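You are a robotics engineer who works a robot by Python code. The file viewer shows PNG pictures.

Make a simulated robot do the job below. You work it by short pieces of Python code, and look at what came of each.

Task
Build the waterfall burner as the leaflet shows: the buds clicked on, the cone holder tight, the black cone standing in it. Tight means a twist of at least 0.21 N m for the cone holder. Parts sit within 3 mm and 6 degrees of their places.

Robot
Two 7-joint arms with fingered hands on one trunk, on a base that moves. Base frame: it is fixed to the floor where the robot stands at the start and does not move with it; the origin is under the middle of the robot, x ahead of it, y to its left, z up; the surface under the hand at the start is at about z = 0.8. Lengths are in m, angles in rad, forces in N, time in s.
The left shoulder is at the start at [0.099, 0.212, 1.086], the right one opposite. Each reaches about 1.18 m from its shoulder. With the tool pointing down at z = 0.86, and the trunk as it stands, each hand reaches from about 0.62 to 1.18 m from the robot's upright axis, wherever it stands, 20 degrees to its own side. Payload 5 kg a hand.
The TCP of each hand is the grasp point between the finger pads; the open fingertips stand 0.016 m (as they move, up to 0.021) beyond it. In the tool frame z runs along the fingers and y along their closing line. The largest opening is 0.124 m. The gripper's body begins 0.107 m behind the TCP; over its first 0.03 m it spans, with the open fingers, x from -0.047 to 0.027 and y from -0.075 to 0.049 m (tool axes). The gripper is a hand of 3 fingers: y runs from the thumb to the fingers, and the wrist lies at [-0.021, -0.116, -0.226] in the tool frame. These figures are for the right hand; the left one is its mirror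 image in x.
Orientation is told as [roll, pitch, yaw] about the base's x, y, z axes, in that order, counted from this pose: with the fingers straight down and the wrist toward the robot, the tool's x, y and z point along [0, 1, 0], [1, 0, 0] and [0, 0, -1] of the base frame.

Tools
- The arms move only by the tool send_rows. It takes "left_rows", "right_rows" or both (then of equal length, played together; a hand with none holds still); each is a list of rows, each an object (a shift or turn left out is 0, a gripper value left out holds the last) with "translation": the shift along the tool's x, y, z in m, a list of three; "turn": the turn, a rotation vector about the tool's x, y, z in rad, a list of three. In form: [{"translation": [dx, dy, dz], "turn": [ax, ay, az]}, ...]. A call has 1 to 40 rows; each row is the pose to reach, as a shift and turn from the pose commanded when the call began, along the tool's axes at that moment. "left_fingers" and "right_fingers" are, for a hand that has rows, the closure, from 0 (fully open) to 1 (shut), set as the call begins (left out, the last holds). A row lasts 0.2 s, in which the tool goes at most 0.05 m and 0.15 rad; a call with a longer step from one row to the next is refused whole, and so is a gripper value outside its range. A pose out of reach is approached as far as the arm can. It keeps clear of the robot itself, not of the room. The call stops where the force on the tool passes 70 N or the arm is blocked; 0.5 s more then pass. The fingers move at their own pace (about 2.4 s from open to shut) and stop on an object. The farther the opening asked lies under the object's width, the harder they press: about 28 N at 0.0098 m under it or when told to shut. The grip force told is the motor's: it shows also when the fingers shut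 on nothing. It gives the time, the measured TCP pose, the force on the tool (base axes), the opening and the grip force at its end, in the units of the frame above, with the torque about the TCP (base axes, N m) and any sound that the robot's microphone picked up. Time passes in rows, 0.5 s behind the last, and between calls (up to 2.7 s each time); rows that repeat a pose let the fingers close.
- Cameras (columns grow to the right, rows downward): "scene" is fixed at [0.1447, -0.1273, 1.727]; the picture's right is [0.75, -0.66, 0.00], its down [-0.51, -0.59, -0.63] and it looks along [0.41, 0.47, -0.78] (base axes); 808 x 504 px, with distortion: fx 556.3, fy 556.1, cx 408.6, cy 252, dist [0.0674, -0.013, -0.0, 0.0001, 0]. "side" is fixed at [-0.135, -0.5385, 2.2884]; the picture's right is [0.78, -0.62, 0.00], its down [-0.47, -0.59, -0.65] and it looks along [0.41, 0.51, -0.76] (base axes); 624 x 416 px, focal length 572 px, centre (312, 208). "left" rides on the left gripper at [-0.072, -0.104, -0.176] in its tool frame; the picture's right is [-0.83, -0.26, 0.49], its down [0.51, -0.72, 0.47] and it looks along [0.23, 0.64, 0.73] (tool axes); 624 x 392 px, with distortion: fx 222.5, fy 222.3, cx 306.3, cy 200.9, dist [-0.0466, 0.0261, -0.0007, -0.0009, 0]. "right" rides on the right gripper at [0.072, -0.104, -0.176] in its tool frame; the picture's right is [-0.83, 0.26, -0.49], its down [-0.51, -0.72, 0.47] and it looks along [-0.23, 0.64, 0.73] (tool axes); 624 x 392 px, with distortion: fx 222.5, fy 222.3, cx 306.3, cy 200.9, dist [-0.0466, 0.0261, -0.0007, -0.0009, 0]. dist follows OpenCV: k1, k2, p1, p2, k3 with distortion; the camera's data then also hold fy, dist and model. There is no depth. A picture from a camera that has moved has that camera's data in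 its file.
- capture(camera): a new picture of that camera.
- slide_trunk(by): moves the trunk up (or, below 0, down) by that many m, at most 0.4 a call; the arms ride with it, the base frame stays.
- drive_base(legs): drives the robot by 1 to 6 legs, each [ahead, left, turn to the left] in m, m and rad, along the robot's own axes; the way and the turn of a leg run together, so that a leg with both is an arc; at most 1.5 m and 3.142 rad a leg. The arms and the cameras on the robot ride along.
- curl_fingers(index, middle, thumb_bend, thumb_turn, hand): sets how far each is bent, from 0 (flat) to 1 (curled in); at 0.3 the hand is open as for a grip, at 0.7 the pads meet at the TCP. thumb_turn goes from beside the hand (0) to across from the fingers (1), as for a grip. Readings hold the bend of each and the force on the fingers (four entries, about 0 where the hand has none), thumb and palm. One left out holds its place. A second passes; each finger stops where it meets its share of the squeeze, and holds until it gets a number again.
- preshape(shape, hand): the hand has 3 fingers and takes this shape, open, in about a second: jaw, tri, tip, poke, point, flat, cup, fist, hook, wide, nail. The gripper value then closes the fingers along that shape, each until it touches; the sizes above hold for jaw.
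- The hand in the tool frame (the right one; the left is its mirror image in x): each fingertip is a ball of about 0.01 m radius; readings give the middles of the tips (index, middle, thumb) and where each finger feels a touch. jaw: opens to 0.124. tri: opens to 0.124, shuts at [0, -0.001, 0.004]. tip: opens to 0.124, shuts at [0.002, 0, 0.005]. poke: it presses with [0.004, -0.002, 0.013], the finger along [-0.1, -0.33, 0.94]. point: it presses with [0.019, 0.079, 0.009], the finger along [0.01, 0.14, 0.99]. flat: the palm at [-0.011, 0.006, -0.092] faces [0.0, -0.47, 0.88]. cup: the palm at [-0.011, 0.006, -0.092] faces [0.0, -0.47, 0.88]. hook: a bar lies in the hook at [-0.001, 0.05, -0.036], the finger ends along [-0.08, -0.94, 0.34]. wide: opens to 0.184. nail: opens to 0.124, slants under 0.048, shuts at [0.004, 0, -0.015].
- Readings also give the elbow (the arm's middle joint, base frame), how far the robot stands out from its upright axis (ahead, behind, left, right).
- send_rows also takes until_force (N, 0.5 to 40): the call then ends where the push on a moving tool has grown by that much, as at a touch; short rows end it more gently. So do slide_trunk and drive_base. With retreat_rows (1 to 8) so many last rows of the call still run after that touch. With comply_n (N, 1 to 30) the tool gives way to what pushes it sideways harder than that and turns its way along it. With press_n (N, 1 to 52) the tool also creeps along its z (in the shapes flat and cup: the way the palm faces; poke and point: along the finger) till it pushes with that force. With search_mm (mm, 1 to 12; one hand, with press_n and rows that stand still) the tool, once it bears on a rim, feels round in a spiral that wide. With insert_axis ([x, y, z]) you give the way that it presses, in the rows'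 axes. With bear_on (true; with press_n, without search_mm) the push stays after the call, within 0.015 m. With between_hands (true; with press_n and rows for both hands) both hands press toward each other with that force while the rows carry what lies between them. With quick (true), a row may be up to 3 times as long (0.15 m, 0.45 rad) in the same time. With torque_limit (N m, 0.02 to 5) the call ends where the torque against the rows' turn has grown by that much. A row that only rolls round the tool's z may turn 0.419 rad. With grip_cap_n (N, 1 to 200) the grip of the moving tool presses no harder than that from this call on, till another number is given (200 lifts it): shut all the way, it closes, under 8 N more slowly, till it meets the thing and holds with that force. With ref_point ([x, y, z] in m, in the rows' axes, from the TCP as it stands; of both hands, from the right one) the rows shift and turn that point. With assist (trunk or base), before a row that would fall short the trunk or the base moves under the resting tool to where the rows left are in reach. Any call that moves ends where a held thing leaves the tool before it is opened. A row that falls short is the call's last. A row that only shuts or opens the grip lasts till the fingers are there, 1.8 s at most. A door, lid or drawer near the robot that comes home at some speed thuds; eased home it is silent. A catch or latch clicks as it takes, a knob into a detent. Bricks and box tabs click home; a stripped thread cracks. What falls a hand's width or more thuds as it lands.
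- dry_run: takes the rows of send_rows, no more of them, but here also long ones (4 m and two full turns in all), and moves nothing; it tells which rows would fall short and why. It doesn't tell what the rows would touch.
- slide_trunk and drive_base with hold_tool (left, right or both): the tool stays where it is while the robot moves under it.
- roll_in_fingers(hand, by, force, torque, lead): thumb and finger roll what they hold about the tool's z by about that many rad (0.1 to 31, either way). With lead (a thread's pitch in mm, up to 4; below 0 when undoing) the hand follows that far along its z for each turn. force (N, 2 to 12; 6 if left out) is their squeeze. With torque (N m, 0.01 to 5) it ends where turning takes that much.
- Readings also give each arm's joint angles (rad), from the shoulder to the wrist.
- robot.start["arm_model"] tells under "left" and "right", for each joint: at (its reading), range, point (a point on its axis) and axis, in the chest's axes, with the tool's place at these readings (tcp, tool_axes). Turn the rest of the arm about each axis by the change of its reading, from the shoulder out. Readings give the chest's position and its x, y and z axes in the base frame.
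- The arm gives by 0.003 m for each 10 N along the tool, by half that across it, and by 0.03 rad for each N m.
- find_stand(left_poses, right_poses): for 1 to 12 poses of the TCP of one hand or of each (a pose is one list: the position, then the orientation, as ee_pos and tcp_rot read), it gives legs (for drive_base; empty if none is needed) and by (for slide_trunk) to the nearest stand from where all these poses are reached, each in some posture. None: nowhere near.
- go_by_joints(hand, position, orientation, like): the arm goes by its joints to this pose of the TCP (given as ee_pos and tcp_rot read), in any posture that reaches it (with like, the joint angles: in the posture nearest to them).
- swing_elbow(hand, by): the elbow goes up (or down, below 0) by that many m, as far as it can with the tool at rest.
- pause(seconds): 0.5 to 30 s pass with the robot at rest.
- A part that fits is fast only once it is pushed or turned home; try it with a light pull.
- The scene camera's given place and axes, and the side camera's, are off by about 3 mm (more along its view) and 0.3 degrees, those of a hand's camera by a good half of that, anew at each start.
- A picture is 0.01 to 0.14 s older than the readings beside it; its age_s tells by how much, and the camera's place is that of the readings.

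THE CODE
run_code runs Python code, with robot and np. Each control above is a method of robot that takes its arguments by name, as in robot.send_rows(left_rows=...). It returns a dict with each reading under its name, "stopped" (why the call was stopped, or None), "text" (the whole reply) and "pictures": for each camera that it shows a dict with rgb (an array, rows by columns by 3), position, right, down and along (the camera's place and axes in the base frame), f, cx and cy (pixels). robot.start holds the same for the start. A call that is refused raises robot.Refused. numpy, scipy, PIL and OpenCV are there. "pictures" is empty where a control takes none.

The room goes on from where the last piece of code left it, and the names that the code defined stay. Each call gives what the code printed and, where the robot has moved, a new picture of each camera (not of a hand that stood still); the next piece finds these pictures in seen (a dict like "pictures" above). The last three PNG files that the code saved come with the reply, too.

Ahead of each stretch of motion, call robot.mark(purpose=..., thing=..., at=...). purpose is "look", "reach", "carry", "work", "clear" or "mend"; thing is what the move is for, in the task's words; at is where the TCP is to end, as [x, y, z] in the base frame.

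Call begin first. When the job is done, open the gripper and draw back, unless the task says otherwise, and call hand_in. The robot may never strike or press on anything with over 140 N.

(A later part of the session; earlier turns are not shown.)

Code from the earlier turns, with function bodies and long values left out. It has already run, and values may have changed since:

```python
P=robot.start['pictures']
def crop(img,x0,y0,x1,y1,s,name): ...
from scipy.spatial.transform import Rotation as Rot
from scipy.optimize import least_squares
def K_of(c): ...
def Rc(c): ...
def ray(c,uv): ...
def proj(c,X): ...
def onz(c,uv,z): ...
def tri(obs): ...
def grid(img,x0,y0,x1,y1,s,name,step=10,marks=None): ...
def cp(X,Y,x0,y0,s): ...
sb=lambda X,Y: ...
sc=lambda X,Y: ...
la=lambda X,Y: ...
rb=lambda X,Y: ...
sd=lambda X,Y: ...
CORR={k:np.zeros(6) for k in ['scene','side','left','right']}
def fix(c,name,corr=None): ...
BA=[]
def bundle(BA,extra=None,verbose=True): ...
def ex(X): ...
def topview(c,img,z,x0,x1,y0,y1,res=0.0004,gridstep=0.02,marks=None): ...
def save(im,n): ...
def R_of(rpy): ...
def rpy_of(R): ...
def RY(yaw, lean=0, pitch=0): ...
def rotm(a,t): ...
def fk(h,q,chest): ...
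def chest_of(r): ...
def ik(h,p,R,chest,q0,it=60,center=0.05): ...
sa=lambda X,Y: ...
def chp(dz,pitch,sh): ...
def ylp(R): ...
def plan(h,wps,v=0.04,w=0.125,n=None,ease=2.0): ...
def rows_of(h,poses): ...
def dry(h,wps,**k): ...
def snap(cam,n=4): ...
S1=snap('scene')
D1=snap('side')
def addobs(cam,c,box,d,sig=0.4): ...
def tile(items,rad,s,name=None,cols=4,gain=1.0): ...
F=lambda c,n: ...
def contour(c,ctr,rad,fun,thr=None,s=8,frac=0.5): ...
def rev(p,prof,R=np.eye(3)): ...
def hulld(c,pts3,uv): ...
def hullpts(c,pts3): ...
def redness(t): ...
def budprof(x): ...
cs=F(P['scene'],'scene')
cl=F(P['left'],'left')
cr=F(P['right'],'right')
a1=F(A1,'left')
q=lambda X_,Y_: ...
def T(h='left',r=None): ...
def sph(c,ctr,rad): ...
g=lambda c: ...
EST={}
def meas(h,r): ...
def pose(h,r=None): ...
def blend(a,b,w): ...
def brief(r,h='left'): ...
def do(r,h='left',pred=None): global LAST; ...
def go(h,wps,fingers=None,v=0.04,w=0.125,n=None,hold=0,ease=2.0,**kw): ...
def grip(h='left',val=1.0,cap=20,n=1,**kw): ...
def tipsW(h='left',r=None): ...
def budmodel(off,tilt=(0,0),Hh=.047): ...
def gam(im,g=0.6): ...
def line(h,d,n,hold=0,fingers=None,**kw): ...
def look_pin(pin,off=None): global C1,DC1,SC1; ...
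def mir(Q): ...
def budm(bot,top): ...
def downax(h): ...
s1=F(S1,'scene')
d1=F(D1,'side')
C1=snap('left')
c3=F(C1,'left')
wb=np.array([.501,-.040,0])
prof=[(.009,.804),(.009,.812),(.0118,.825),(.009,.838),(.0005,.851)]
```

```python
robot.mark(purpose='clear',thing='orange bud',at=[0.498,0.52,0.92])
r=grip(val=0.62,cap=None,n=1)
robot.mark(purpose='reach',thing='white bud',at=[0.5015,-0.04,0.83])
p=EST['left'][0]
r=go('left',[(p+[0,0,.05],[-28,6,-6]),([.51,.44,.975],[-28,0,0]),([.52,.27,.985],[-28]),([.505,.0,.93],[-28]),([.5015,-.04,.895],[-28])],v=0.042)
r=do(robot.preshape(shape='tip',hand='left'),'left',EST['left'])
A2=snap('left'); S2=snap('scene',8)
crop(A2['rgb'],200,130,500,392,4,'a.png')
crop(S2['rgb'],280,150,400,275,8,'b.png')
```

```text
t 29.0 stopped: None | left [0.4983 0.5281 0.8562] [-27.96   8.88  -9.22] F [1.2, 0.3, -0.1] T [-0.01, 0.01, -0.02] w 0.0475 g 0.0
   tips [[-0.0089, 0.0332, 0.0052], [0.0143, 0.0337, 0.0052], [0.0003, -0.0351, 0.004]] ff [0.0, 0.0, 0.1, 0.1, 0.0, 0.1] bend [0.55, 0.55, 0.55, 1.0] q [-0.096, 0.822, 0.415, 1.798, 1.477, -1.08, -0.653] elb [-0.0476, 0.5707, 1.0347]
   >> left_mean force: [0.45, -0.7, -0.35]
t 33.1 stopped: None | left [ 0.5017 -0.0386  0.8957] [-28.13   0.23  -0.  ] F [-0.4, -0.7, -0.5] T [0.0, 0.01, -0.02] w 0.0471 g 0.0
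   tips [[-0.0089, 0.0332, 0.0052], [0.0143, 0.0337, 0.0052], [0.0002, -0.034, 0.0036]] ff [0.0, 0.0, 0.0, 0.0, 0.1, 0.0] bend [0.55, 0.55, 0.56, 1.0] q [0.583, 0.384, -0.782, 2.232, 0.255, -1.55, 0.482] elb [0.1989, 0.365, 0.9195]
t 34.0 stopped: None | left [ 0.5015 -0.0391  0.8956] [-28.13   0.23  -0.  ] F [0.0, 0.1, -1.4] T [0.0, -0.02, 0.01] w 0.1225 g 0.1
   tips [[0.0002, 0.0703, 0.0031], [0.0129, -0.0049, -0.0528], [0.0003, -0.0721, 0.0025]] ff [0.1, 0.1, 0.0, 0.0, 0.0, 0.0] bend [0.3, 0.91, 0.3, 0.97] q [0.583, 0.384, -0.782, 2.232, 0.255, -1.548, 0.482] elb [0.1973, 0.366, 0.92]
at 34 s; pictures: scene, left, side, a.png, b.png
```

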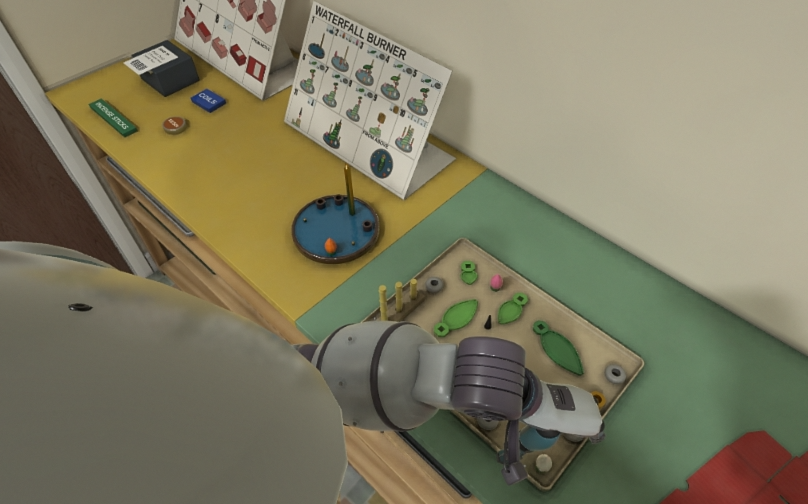

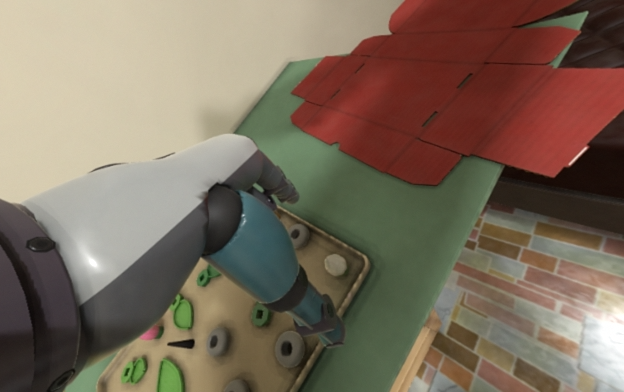

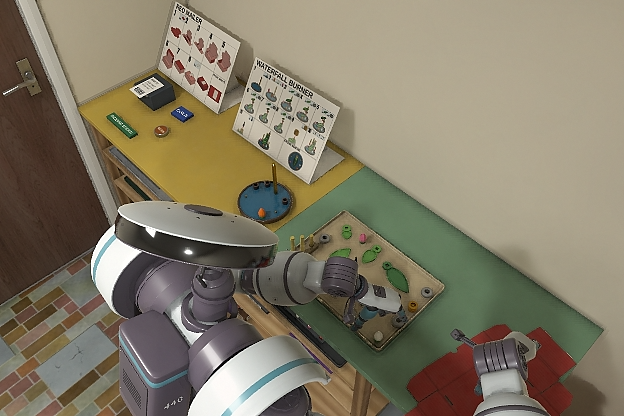

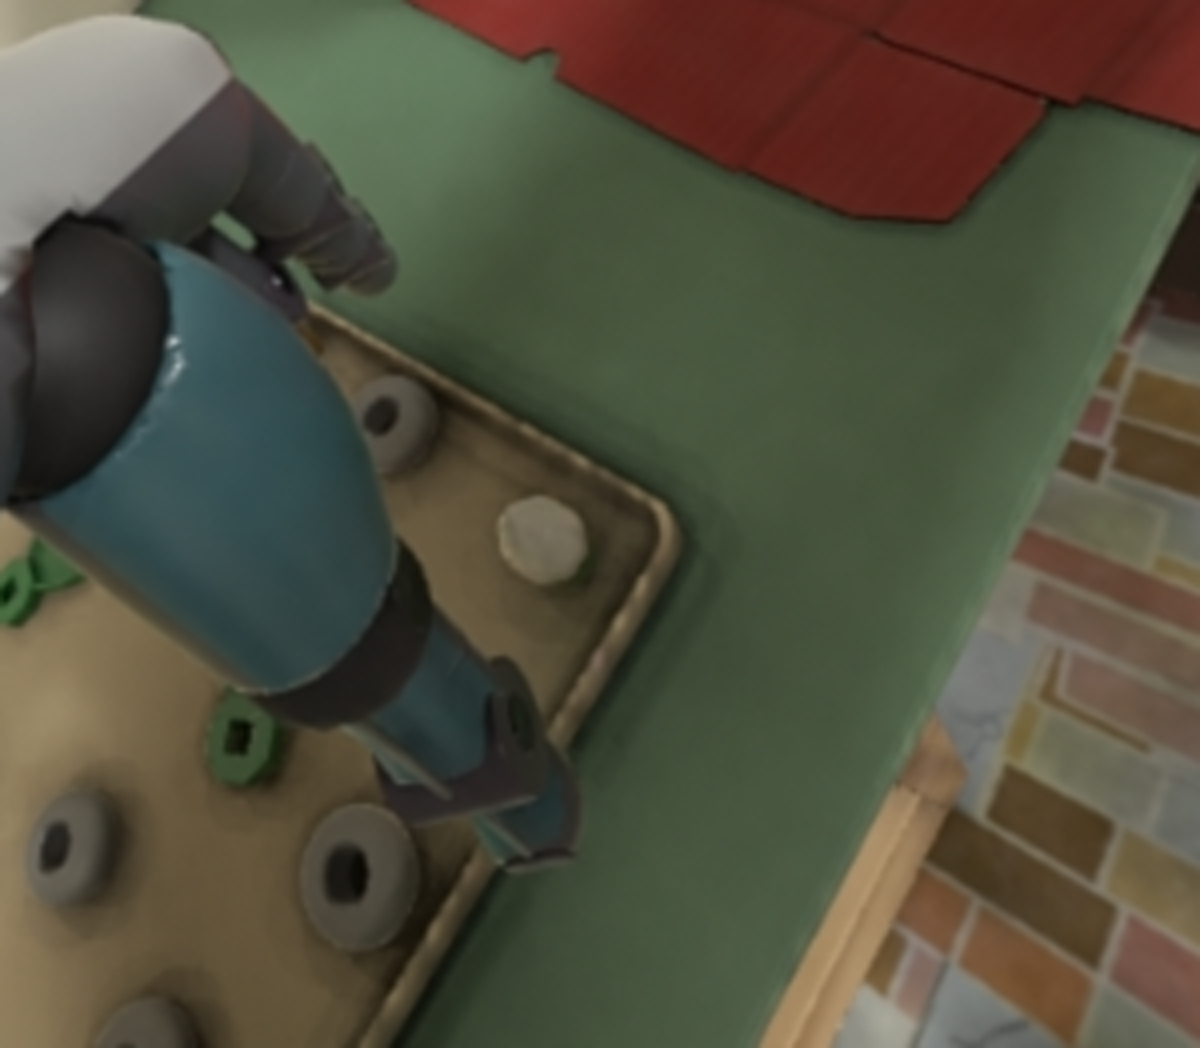

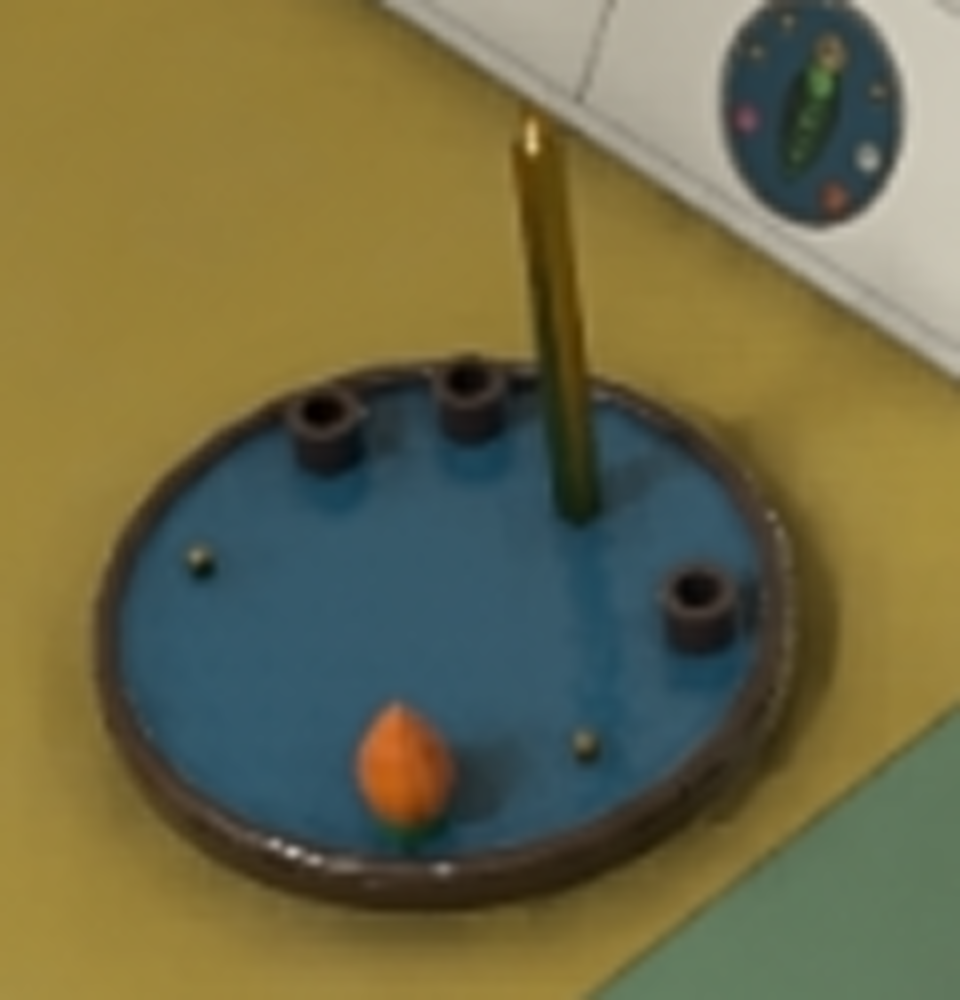

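```python
addobs('left',A2,(200,130,4),dict(L3=(238,737),P2=(55,849),P4=(346,873),P5=(380,414),L4=(8,592)))
for k,o_ in {'P4':[sb(551,770),sd(520,1053)],'P5':[sb(896,817),sd(713,1081),rb(1241,868)],'P6':[sb(1063,589),sd(828,966)]}.items():
    for c,uv in o_: BA.append((k,c,P[c],np.array(uv),0.5))
def bundle(BA,extra=None,verbose=True):
    names=sorted(set(b[0] for b in BA)); cams=['scene','side','left','right']
    X0={n:tri([(fix(b[2],b[1]),b[3]) for b in BA if b[0]==n])[0] for n in names}
    groups={}
    for b in BA: groups.setdefault((id(b[2]),b[1]),[]).append(b)
    hp=[k for k in groups if k[1] in('left','right')]
    x0=np.concatenate([CORR[c] for c in cams]+[X0[n] for n in names]+[np.zeros(6*len(hp))])
    idx={n:i for i,n in enumerate(names)}; n0=24+3*len(names)
    def cam_of(k,x):
        cr_=x[6*cams.index(k[1]):][:6]
        if k in hp: cr_=cr_+x[n0+6*hp.index(k):][:6]
        return fix(groups[k][0][2],k[1],cr_)
    def f(x):
        Xs=x[24:n0].reshape(-1,3); r=[]
        for k,g in groups.items():
            p=proj(cam_of(k,x),Xs[[idx[b[0]] for b in g]])
            r.append(((p-np.array([b[3] for b in g]))/np.array([b[4] for b in g])[:,None]).ravel())
        r=[np.sign(a)*np.sqrt(2*(np.sqrt(1+a*a)-1)) for a in r]
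        for i,c in enumerate(cams):
            s=1 if c in('scene','side') else 0.6
            r.append(x[6*i:6*i+6]/(s*np.array([.003,.003,.005,.005,.005,.005])))
        r.append((x[n0:].reshape(-1,6)/np.array([.0005]*3+[.0015]*3)).ravel())
        if extra: r.append(np.array(extra({n:Xs[idx[n]] for n in names})))
        return np.concatenate(r)
    s=least_squares(f,x0,x_scale=0.001,max_nfev=40)
    for i,c in enumerate(cams): CORR[c]=s.x[6*i:6*i+6]
    X={n:s.x[24+3*i:27+3*i] for i,n in enumerate(names)}
    print(CORR, 'rms',np.sqrt(np.mean(s.fun**2)))
    if verbose:
        print(s.x[n0:].reshape(-1,6))
        for n in names: print(n,X[n],[np.round(proj(cam_of((id(b[2]),b[1]),s.x),X[n])-b[3],1).tolist() for b in BA if b[0]==n])
    return X
def ex(X):
    r=[(X[a][2]-X['L6'][2])/0.0003 for a in ['L1','L2','L3','L4','L5']]
    r+=[(X[a][2]-X['P1'][2])/0.0005 for a in ['P2','P3','P4','P5','P6']]
    r+=[(X[a][2]-X['pinW'][2])/0.0003 for a in ['pinO','pinP']]
    r+=[(X[a][2]-X['sockR'][2])/0.0003 for a in ['sockM','sockL']]
    return r
X=bundle(BA,ex)
BUDP=[(.009,0),(.009,.007),(.0117,.021),(.009,.034),(.0005,.047)]
def fitbud(p0,views,fun,z0=.804,frac=.5):
    V=[(F(c,n),contour(F(c,n),list(p0)+[z0+.026],rad,fun,frac=frac)) for c,n,rad in views]
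    def mod(x): return rev(np.r_[x[:2],z0],[(.0085+x[2],.008),(.0115+x[2],.021),(.009+x[2],.034),(.0005,.047+x[2])])
    s=least_squares(lambda x:np.concatenate([hulld(c,mod(x),uv) for c,uv in V]),list(p0)+[0],x_scale=.001,loss='soft_l1',f_scale=.3)
    print(s.x,np.std(s.fun))
    tile([(c,list(s.x[:2])+[z0+.026],hullpts(c,mod(s.x)),v[2]*1.3) for (c,uv),v in zip(V,views)],18,9,'a.png',cols=4,gain=1.2)
    return s.x[:2]
wb=fitbud([.5015,-.040],[(A2,'left',19),(S1,'scene',14),(D1,'side',10)],lambda t:t[...,2])
```

```text
{'scene': array([-0.001 ,  0.0012,  0.0037,  0.0039, -0.0001,  0.0058]), 'side': array([ 0.0004, -0.0003,  0.0008, -0.0027, -0.0016,  0.0013]), 'left': array([0.0008, 0.0005, 0.0032, 0.0042, 0.0025, 0.001 ]), 'right': array([ 0.0019, -0.0008, -0.0029,  0.0011, -0.0029, -0.0007])} rms 1.0814283376083125
[[-0.      0.      0.0002  0.0004  0.0007 -0.0001]
 [ 0.0001 -0.0001 -0.0001  0.0003 -0.0007 -0.0002]
 [-0.0001 -0.0001 -0.0001  0.0002 -0.0003  0.0002]
 [ 0.0002  0.0001 -0.      0.0005  0.0002  0.0002]]
L1 [0.6981 0.1276 0.8119] [[0.1, -0.0], [0.2, -0.1], [-0.2, -0.2], [0.2, -0.1], [-0.0, 0.2]]
L2 [0.5517 0.2466 0.812 ] [[-0.3, 0.1], [0.1, -0.1], [0.1, -0.3], [-0.1, 0.3], [-0.1, 0.3]]
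L3 [0.5546 0.0762 0.8119] [[0.0, -0.7], [0.0, 0.2], [-0.2, -0.3], [0.1, -0.2]]
L4 [0.7176 0.1955 0.8119] [[-0.0, -0.0], [-0.3, 0.1], [0.5, 0.2], [0.6, 0.3], [0.3, -0.1], [-26.8, 22.7]]
L5 [0.4897 0.284  0.812 ] [[-0.3, 0.2], [-0.9, -0.3], [0.0, 0.2], [0.3, 0.1]]
L6 [0.6965 0.3208 0.8119] [[0.1, 0.1], [0.1, 0.1], [0.0, -0.0], [-0.1, 0.1], [-0.3, -0.1]]
P1 [0.612  0.3313 0.8191] [[0.1, -0.6], [0.1, 0.0], [-0.1, -0.1], [0.2, 0.1], [0.2, 0.2]]
P2 [0.5824 0.1489 0.8192] [[-0.0, -0.3], [0.0, 0.4], [-0.2, 0.6], [0.1, 0.1], [-0.1, -0.2], [0.1, -0.9]]
P3 [0.5083 0.1567 0.819 ] [[-0.1, -0.1], [-0.0, -0.1], [0.1, -0.1]]
P4 [0.4916 0.068  0.8191] [[0.1, 0.1], [0.2, -0.0], [0.0, -0.2]]
P5 [ 0.5858 -0.0372  0.8191] [[0.2, 0.3], [0.2, -0.4], [0.0, 0.0], [0.2, -0.0]]
P6 [ 0.7226 -0.02    0.8191] [[0.0, 0.0], [-0.0, -0.0]]
conetip [0.6257 0.1956 0.8435] [[-0.0, 0.4], [0.3, 0.1], [0.4, 0.4], [-0.8, -0.2]]
holder [ 0.6525 -0.0299  0.8278] [[0.0, 0.3], [0.1, -0.1], [-0.3, -0.4]]
orangetip [0.5499 0.2935 0.8537] [[0.7, 0.4], [-0.4, -0.2], [0.5, 0.2]]
pinO [0.5035 0.5313 0.8214] [[-0.0, -0.0], [-0.0, -0.1], [-0.0, -0.2], [0.1, 0.1]]
pinP [0.5104 0.6381 0.8214] [[-0.1, -0.2], [0.1, -0.0], [0.0, 0.1]]
pinW [0.5503 0.5181 0.8214] [[0.1, -0.1], [0.1, 0.3], [0.1, -0.4], [0.1, 0.0]]
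pinktip [0.7027 0.2493 0.849 ] [[-0.1, 0.5], [-0.3, 0.0], [-0.1, 0.2], [-0.2, -0.5]]
reedL [0.4769 0.3241 0.9286] [[-0.1, 1.5], [0.0, -0.1], [-0.1, 0.9], [-0.3, -0.2]]
reedM [0.5172 0.3285 0.901 ] [[-0.2, 0.1], [-0.1, -0.2], [-0.0, 0.1]]
reedS [0.5565 0.332  0.8725] [[0.2, -0.0], [0.1, 0.2], [-0.0, -0.4]]
sockL [0.5637 0.6536 0.8308] [[0.2, 0.2], [-0.1, 0.1], [-0.1, -0.1]]
sockM [0.6013 0.6378 0.8308] [[0.2, 0.2], [-0.1, 0.1], [-0.1, -0.1]]
sockR [0.6005 0.534  0.8307] [[-0.2, -0.0], [0.1, -0.1], [-0.1, 0.3], [-0.2, -0.2]]
stemtip [0.6006 0.5886 0.9624] [[-0.0, -0.1], [0.1, 0.0], [0.1, -0.0]]
[ 0.5033 -0.0409 -0.0004] 0.5141821016918506
at 34 s; pictures: a.png
```

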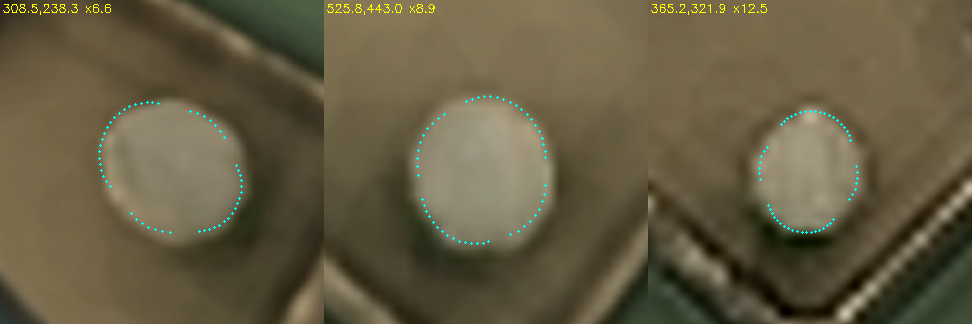

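```python
BA[:]=[(('L1',)+b[1:] if (b[0]=='L4' and b[2] is A2) else b) for b in BA]
X=bundle(BA,ex,False)
wb=fitbud([.5025,-.0405],[(A2,'left',19),(S1,'scene',14),(D1,'side',10)],lambda t:t[...,2],frac=.4)
r=do(robot.swing_elbow(hand='left',by=0.15),'left',EST['left'])
```

```text
{'scene': array([-0.001 ,  0.0012,  0.0039,  0.0039,  0.0002,  0.006 ]), 'side': array([ 0.0004, -0.0003,  0.001 , -0.0027, -0.0014,  0.0015]), 'left': array([0.0003, 0.0007, 0.0034, 0.0041, 0.0011, 0.0008]), 'right': array([ 0.0019, -0.0008, -0.0031,  0.0012, -0.0025, -0.0003])} rms 0.4769982109054101
[ 0.5032 -0.0407 -0.0002] 0.4853191978222042
t 35.8 stopped: None | left [ 0.5012 -0.0407  0.8945] [-28.13   0.23  -0.  ] F [0.4, -0.1, -0.5] T [-0.01, -0.01, 0.0] w 0.1176 g 0.0
   tips [[0.0002, 0.0703, 0.0031], [0.0123, -0.0045, -0.0571], [0.0001, -0.0735, 0.0014]] ff [0.0, 0.0, 0.1, 0.0, 0.0, 0.1] bend [0.3, 0.93, 0.33, 0.97] q [1.091, 0.637, -1.34, 2.234, 0.417, -1.365, 1.0] elb [0.3366, 0.4673, 1.0723]
at 36 s; pictures: scene, left, side, a.png
```

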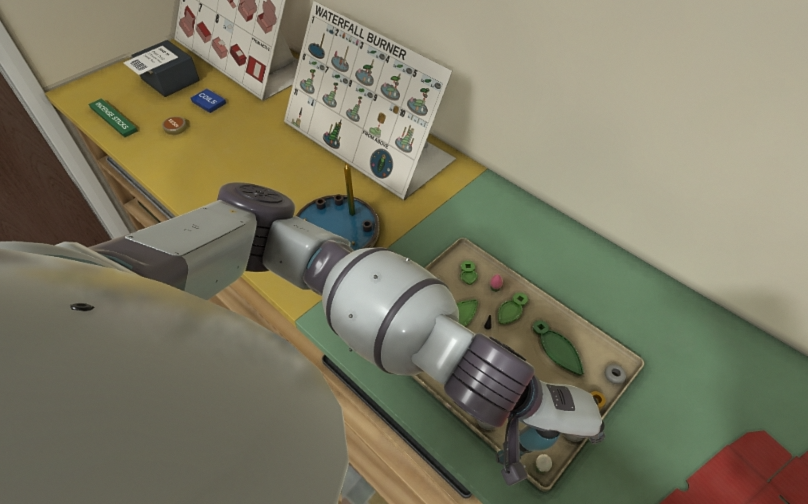

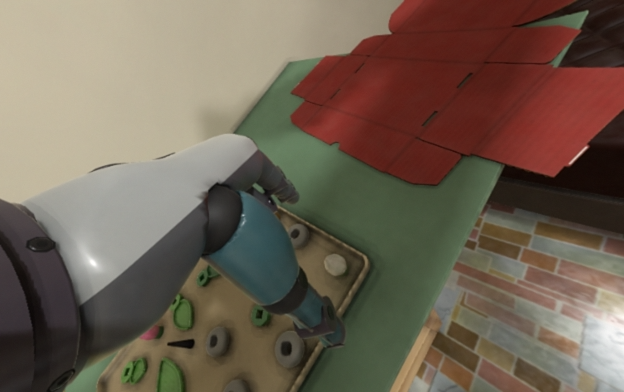

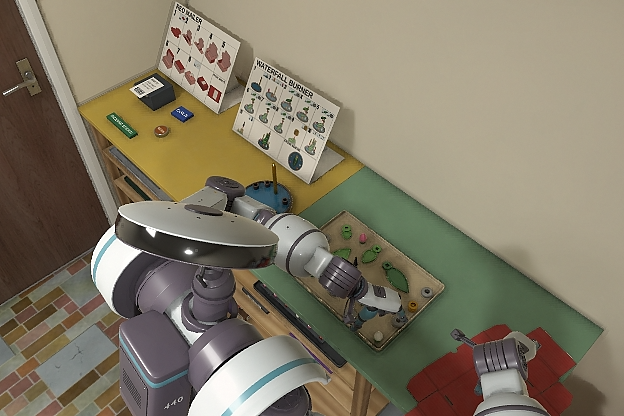

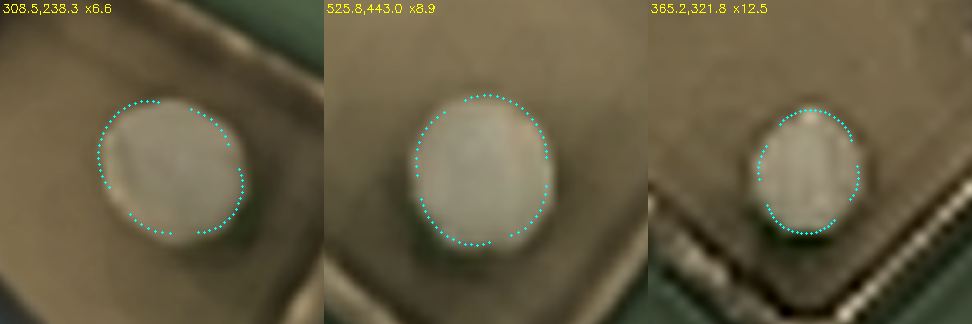

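```python
o=[-28,0,0]
tgt=np.r_[wb,.8305]-RY(*o)@np.array([-.001,-.0005,0])
r=go('left',[(tgt,o)],fingers=0.69,n=9,hold=1)
B0=snap('left'); rB0=r
def showtips(c,ctr,rad=45,extra=None,name='a.png',other=None):
    tw=tipsW(); pts=[sph(c,t,.008) for t in (tw[0],tw[2])]
    if extra is not None: pts.append(extra)
    its=[(c,ctr,np.vstack(pts),rad),(c,ctr,None,rad)]
    save(gam(tile(its,rad,330/rad,None,cols=2),.7),name)
c=F(B0,'left')
showtips(c,np.r_[wb,.825],extra=hullpts(c,rev(np.r_[wb,.804],BUDP)))
```

```text
t 39.9 stopped: None | left [ 0.5026 -0.0397  0.8329] [-28.13   0.23   0.11] F [0.8, 0.8, 2.9] T [0.05, 0.12, 0.01] w 0.0383 g 0.2
   tips [[-0.0017, 0.0285, 0.005], [0.0128, -0.0048, -0.0571], [0.0003, -0.0297, 0.0031]] ff [0.1, 0.0, 0.0, 0.0, 3.2, 0.1] bend [0.56, 0.93, 0.57, 1.0] q [1.021, 0.635, -1.382, 2.143, 0.33, -1.26, 0.997] elb [0.3191, 0.4661, 1.0492]
   >> left_touch: [-, -, [-0.005, -0.0336, 0.0162]]
at 40 s; pictures: scene, left, side, a.png
```

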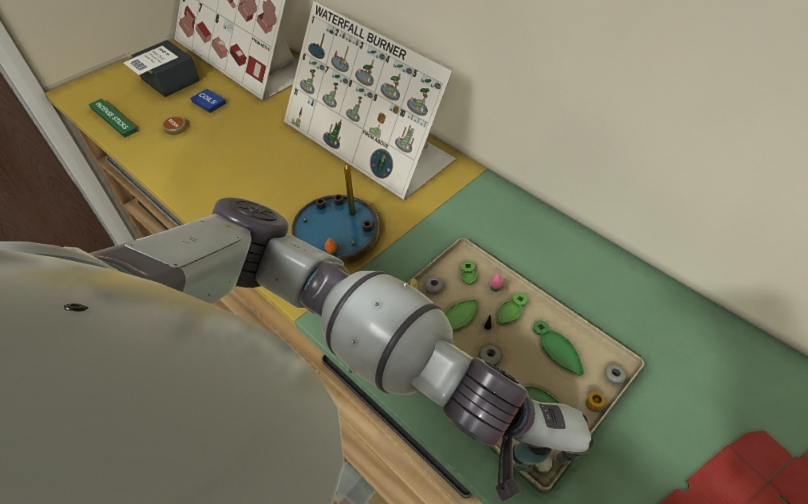

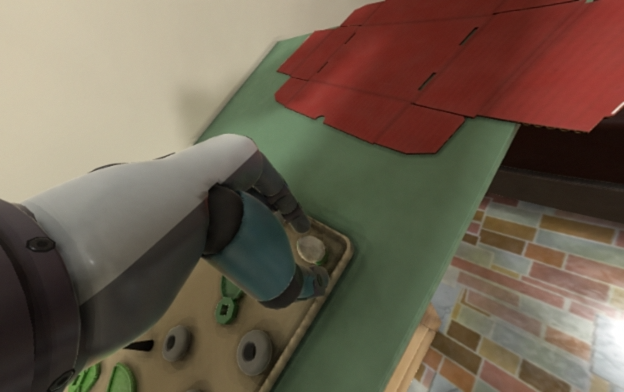

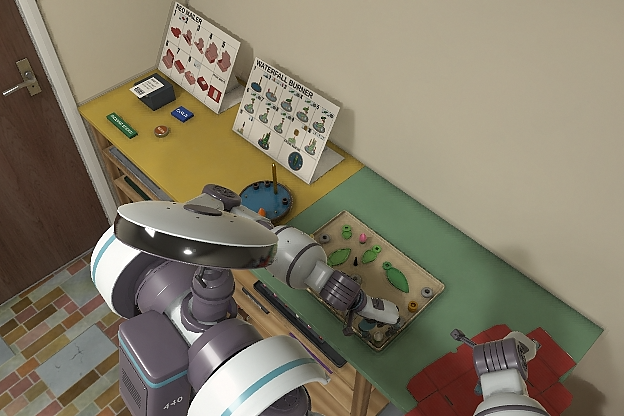

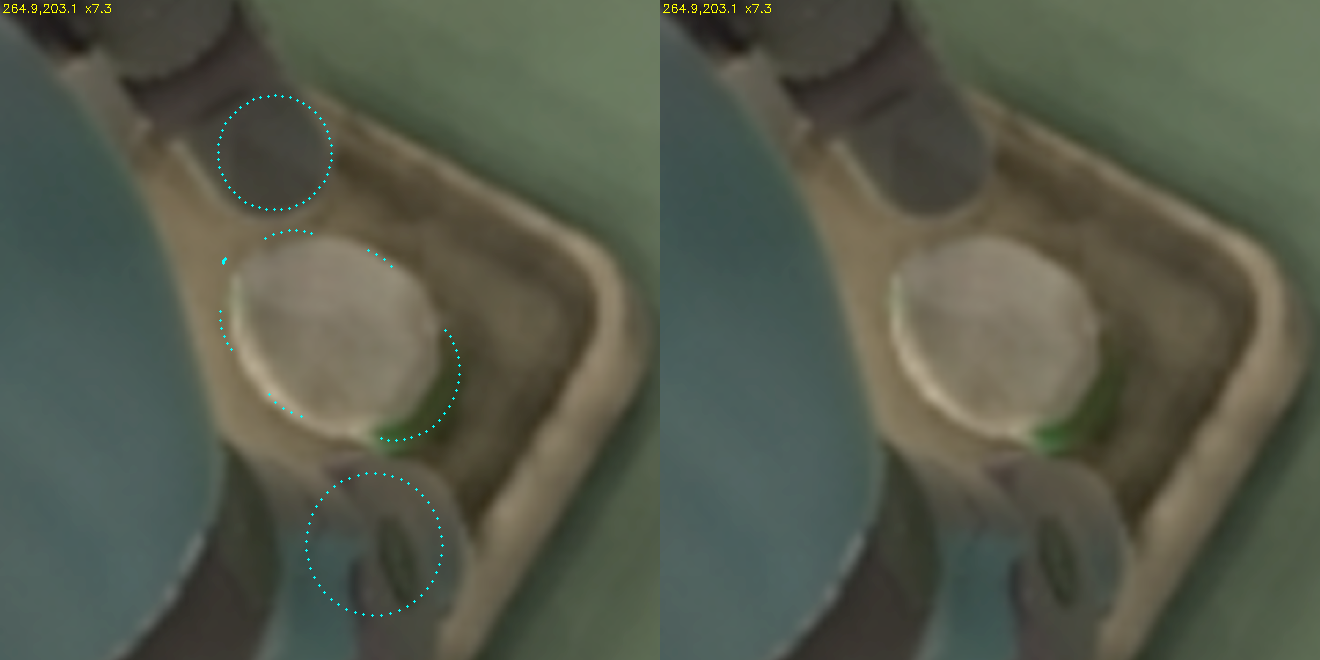

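```python
r=grip(cap=16,n=3)
B1=snap('left'); rB1=r
c=F(B1,'left')
showtips(c,np.r_[wb,.825],extra=hullpts(c,rev(np.r_[wb,.804],BUDP)))
```

```text
t 42.0 stopped: None | left [ 0.5047 -0.0393  0.8303] [-27.96  -0.29   0.11] F [0.1, -0.3, -1.1] T [-0.02, -0.02, -0.02] w 0.0202 g 16.1
   tips [[-0.002, 0.0168, 0.005], [0.0136, -0.005, -0.0674], [-0.0001, -0.0214, 0.0024]] ff [12.1, 0.0, 0.1, 0.1, 12.1, 0.0] bend [0.65, 0.99, 0.63, 1.0] q [1.023, 0.632, -1.384, 2.14, 0.325, -1.265, 0.995] elb [0.3185, 0.4686, 1.0507]
   >> left_mean force: [-0.23, 0.03, 1.13]
   >> left_touch: [[-0.0021, 0.0097, 0.006], -, [-0.0005, -0.0135, 0.0055]]
at 42 s; pictures: scene, left, side, a.png
```

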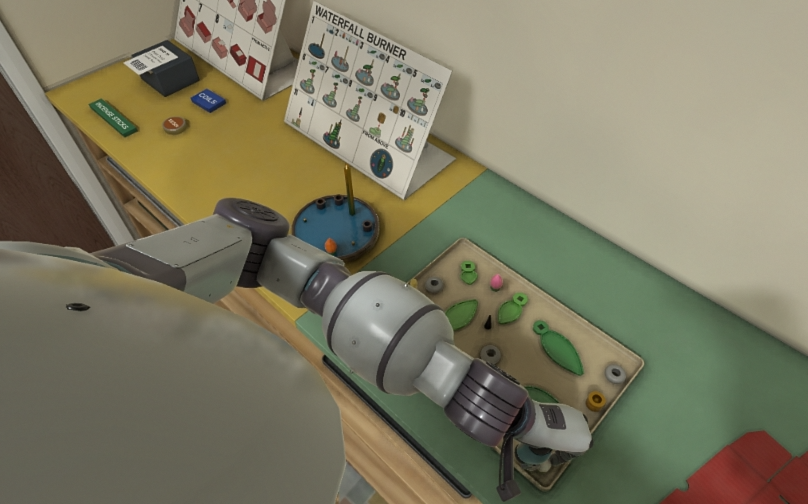

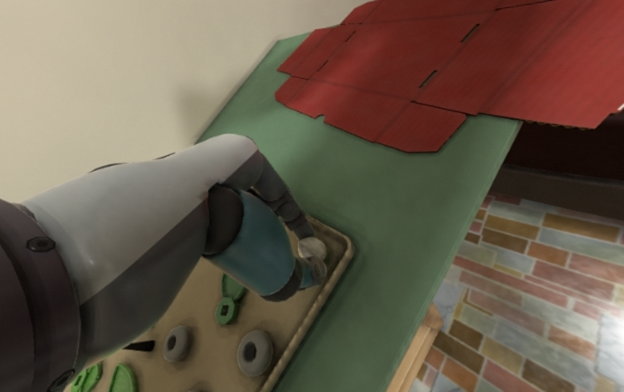

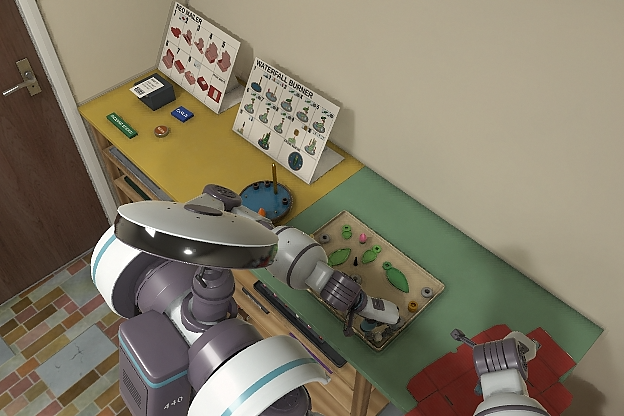

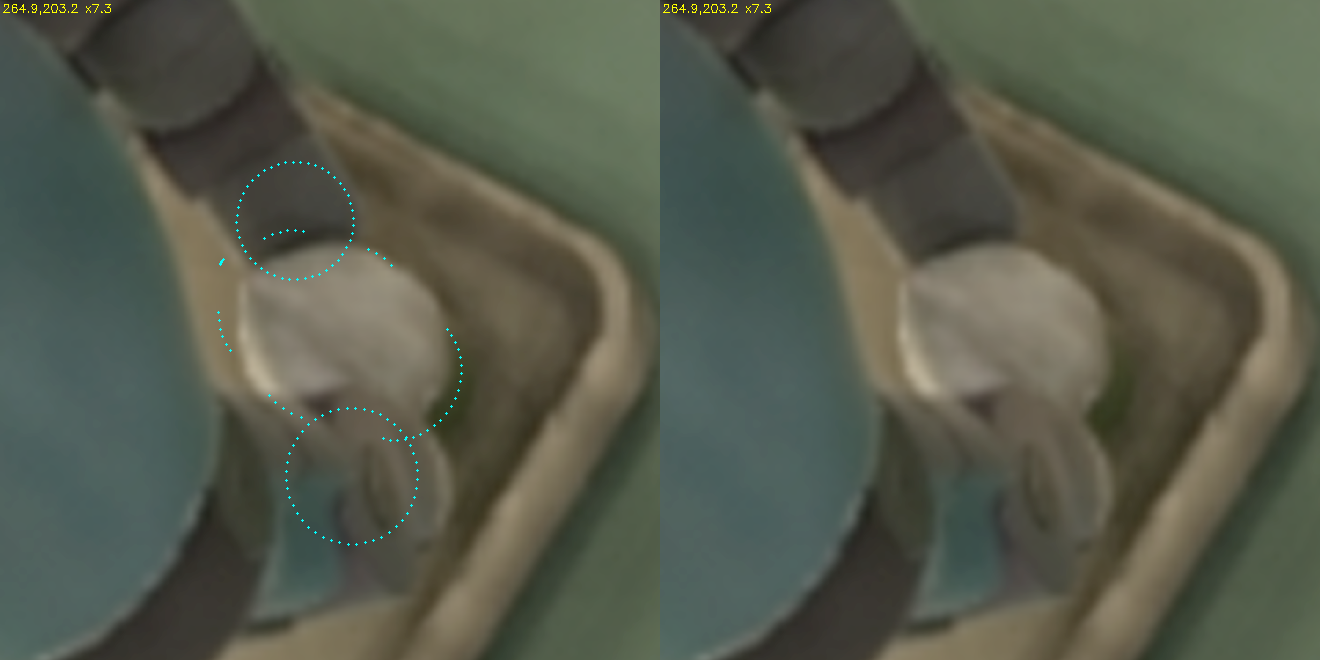

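```python
pin=X['pinW']; off=np.array([-.0013,-.0015,.0268]); o=[-72,0,0]
tgt=np.r_[pin[:2],.8305]-RY(*o)@off
robot.mark(purpose='carry',thing='white bud',at=(tgt-[0,0,.016]).round(4).tolist())
p=EST['left'][0]
r=go('left',[(p+[0,0,.04],[-28]),([.52,.10,.95],[-36]),([.545,.30,.975],[-52]),([.551,.47,.94],[-68]),([tgt[0],tgt[1]-.001,.89],o),(tgt,o)],v=0.04,hold=1)
def budmodel(off,tilt=(0,0),Hh=.046):
    p,R=EST['left']; b=p+R@off
    return rev(b,[(.009,0),(.009,.008),(.0118,.021),(.009,.034),(.0005,Hh)],Rot.from_rotvec([tilt[0],tilt[1],0]).as_matrix())
look_pin(pin,off)
tile([(B1,(310,250)),(C1,(310,250))],40,8,'b.png',gain=1.3);
```

```text
t 46.6 stopped: None | left [0.5498 0.517  0.8558] [-72.08   0.23  -0.06] F [0.6, -0.1, -1.1] T [0.01, 0.0, -0.01] w 0.0196 g 16.1
   tips [[-0.002, 0.0168, 0.005], [0.0134, -0.0041, -0.0696], [-0.0001, -0.0214, 0.0024]] ff [11.8, 0.0, 0.1, 0.1, 12.0, 0.1] bend [0.65, 1.0, 0.63, 1.0] q [1.08, 1.374, -1.248, 1.553, 2.145, -0.948, -1.44] elb [0.1342, 0.6773, 1.2636]
   >> left_touch: [[-0.0019, 0.0109, 0.0071], -, [-0.001, -0.0123, 0.0064]]
at 47 s; pictures: scene, left, side, a.png, b.png
```

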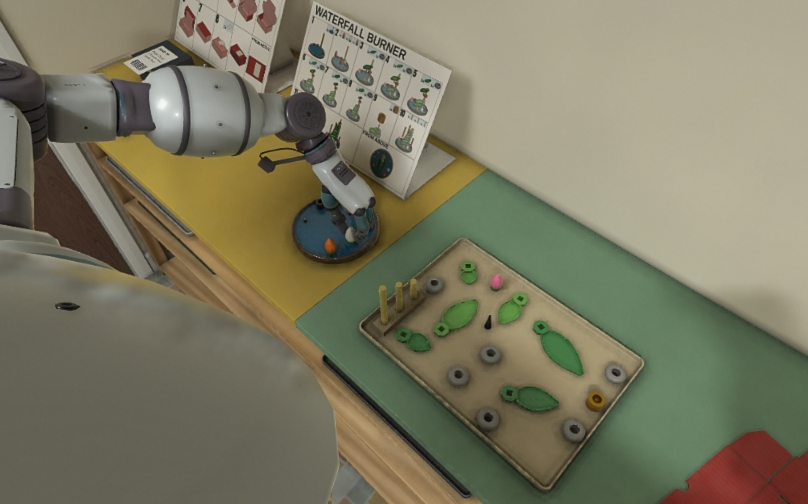

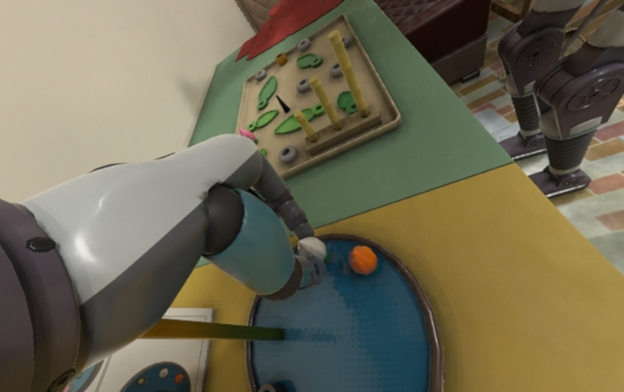

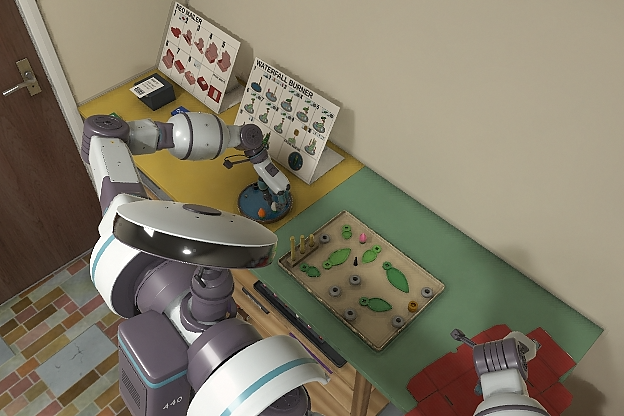

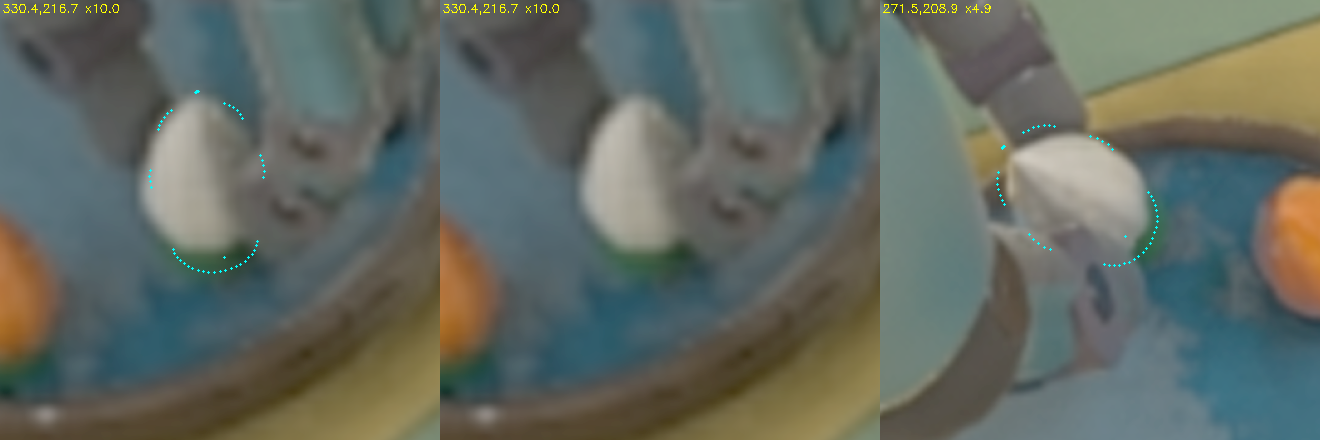

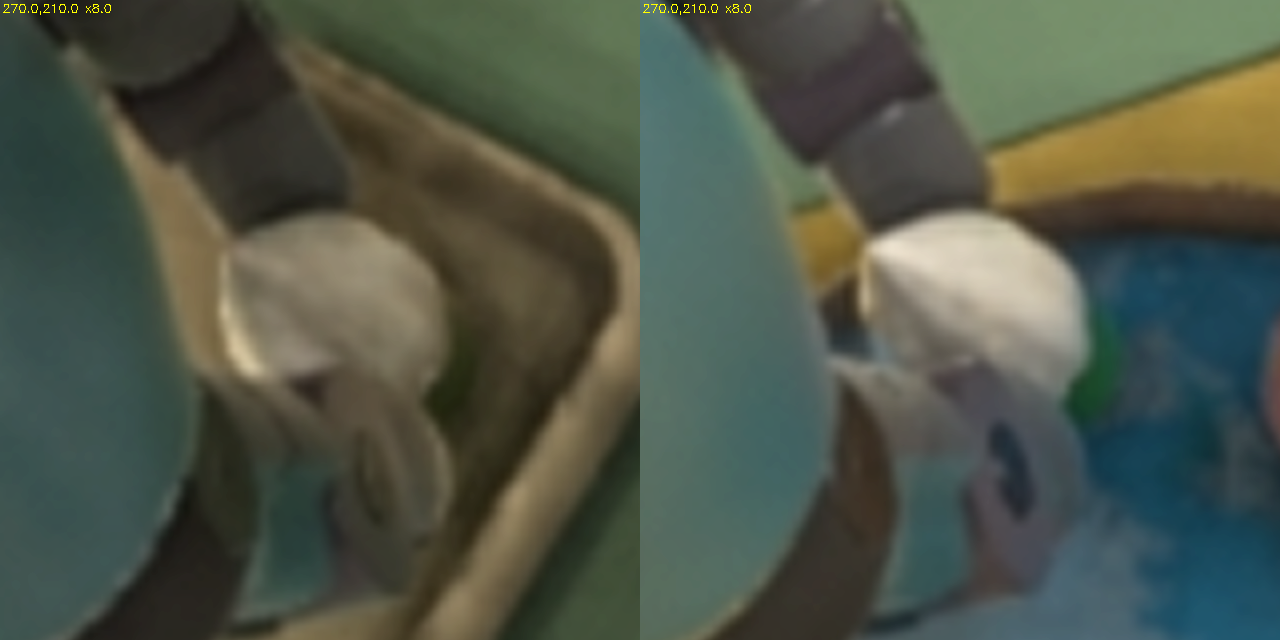

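```python
def seq(h,deltas,hold=0,fingers=None,**kw):
    p,R=EST[h]
    ps=[(p+np.array(d,float),R) for d in deltas]; ps+=[ps[-1]]*hold
    a={h+'_rows':rows_of(h,ps)}
    if fingers is not None: a[h+'_fingers']=fingers
    return do(robot.send_rows(**a,**kw),h,ps[-1])
def lower(h,dxy,depth,step=.0013,**kw):
    z0=EST[h][0][2]
    n=int(np.ceil(depth/step))
    r=seq(h,[[dxy[0],dxy[1],0]]*(1 if np.hypot(*dxy)>3e-4 else 0)+[[dxy[0],dxy[1],-depth*(i+1)/n] for i in range(n)],**kw)
    print('down',round(z0-EST[h][0][2],4)); return r
robot.mark(purpose='work',thing='white bud',at=(tgt-[0,0,.016]).round(4).tolist())
r=lower('left',(.003,-.0001),.017,until_force=4)
off=np.array([-.0023,-.0015,.0268])
look_pin(pin,off)
```

```text
t 49.8 stopped: stopped in row 14 (left hand): the force on the tool changed by as much as was asked; the commanded pose now lies on the row's line, as far along as the tool got | left [0.5526 0.5186 0.8443] [-72.08   0.23  -0.06] F [-0.8, 0.1, -0.3] T [-0.01, 0.0, 0.02] w 0.0197 g 15.8
   tips [[-0.002, 0.0168, 0.005], [0.0134, -0.0041, -0.0696], [-0.0001, -0.0214, 0.0024]] ff [11.4, 0.0, 0.1, 0.0, 12.1, 0.1] bend [0.65, 1.0, 0.63, 1.0] q [1.068, 1.356, -1.246, 1.532, 2.142, -0.939, -1.45] elb [0.1376, 0.6742, 1.2567]
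   >> left_touch: [[-0.003, 0.0111, 0.0066], -, [-0.0003, -0.0125, 0.0064]]
   >> heard: snap
   >> stopped in row 14 (left hand): the force on the tool changed by as much as was asked; the commanded pose now lies on the row's line, as far along as the tool got
down 0.0115
at 50 s; pictures: scene, left, side, a.png
```

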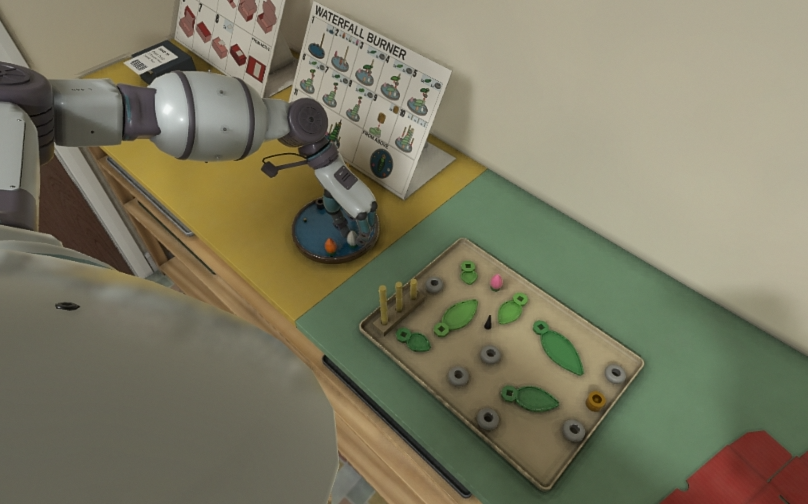

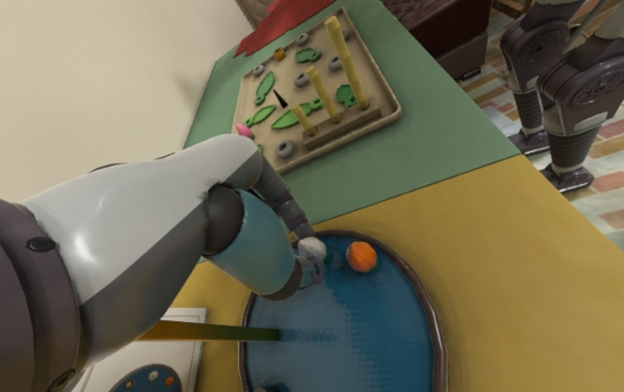

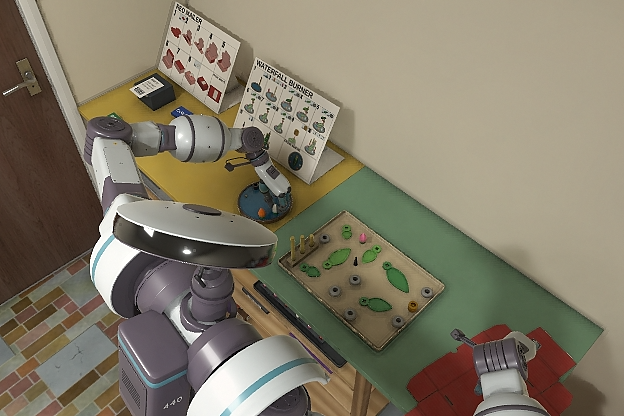

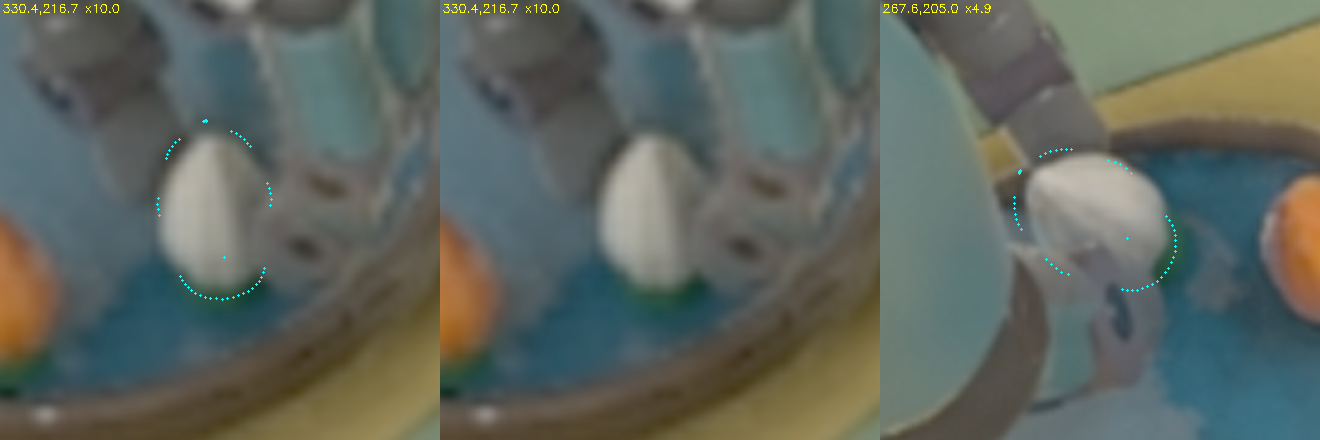

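```python
r=seq('left',[[0,0,-.0015],[0,0,-.003],[0,0,-.003],[0,0,-.001],[0,0,.0015]],hold=3)
```

```text
t 51.6 stopped: None | left [0.5529 0.5182 0.8443] [-72.08   0.23  -0.17] F [-0.2, 0.5, -3.0] T [-0.05, -0.02, -0.01] w 0.0169 g 15.8
   tips [[-0.0022, 0.0165, 0.0061], [0.0127, -0.0022, -0.0714], [-0.0009, -0.0209, 0.0035]] ff [12.0, 0.1, 0.0, 0.1, 11.5, 0.0] bend [0.64, 1.0, 0.63, 1.0] q [1.065, 1.356, -1.243, 1.534, 2.143, -0.941, -1.45] elb [0.1376, 0.6742, 1.2567]
   >> left_mean force: [-0.6, 0.16, -3.17]
   >> left_touch: [[-0.0013, 0.0095, 0.0074], -, [-0.0016, -0.0134, 0.0056]]
at 52 s; pictures: scene, side
```

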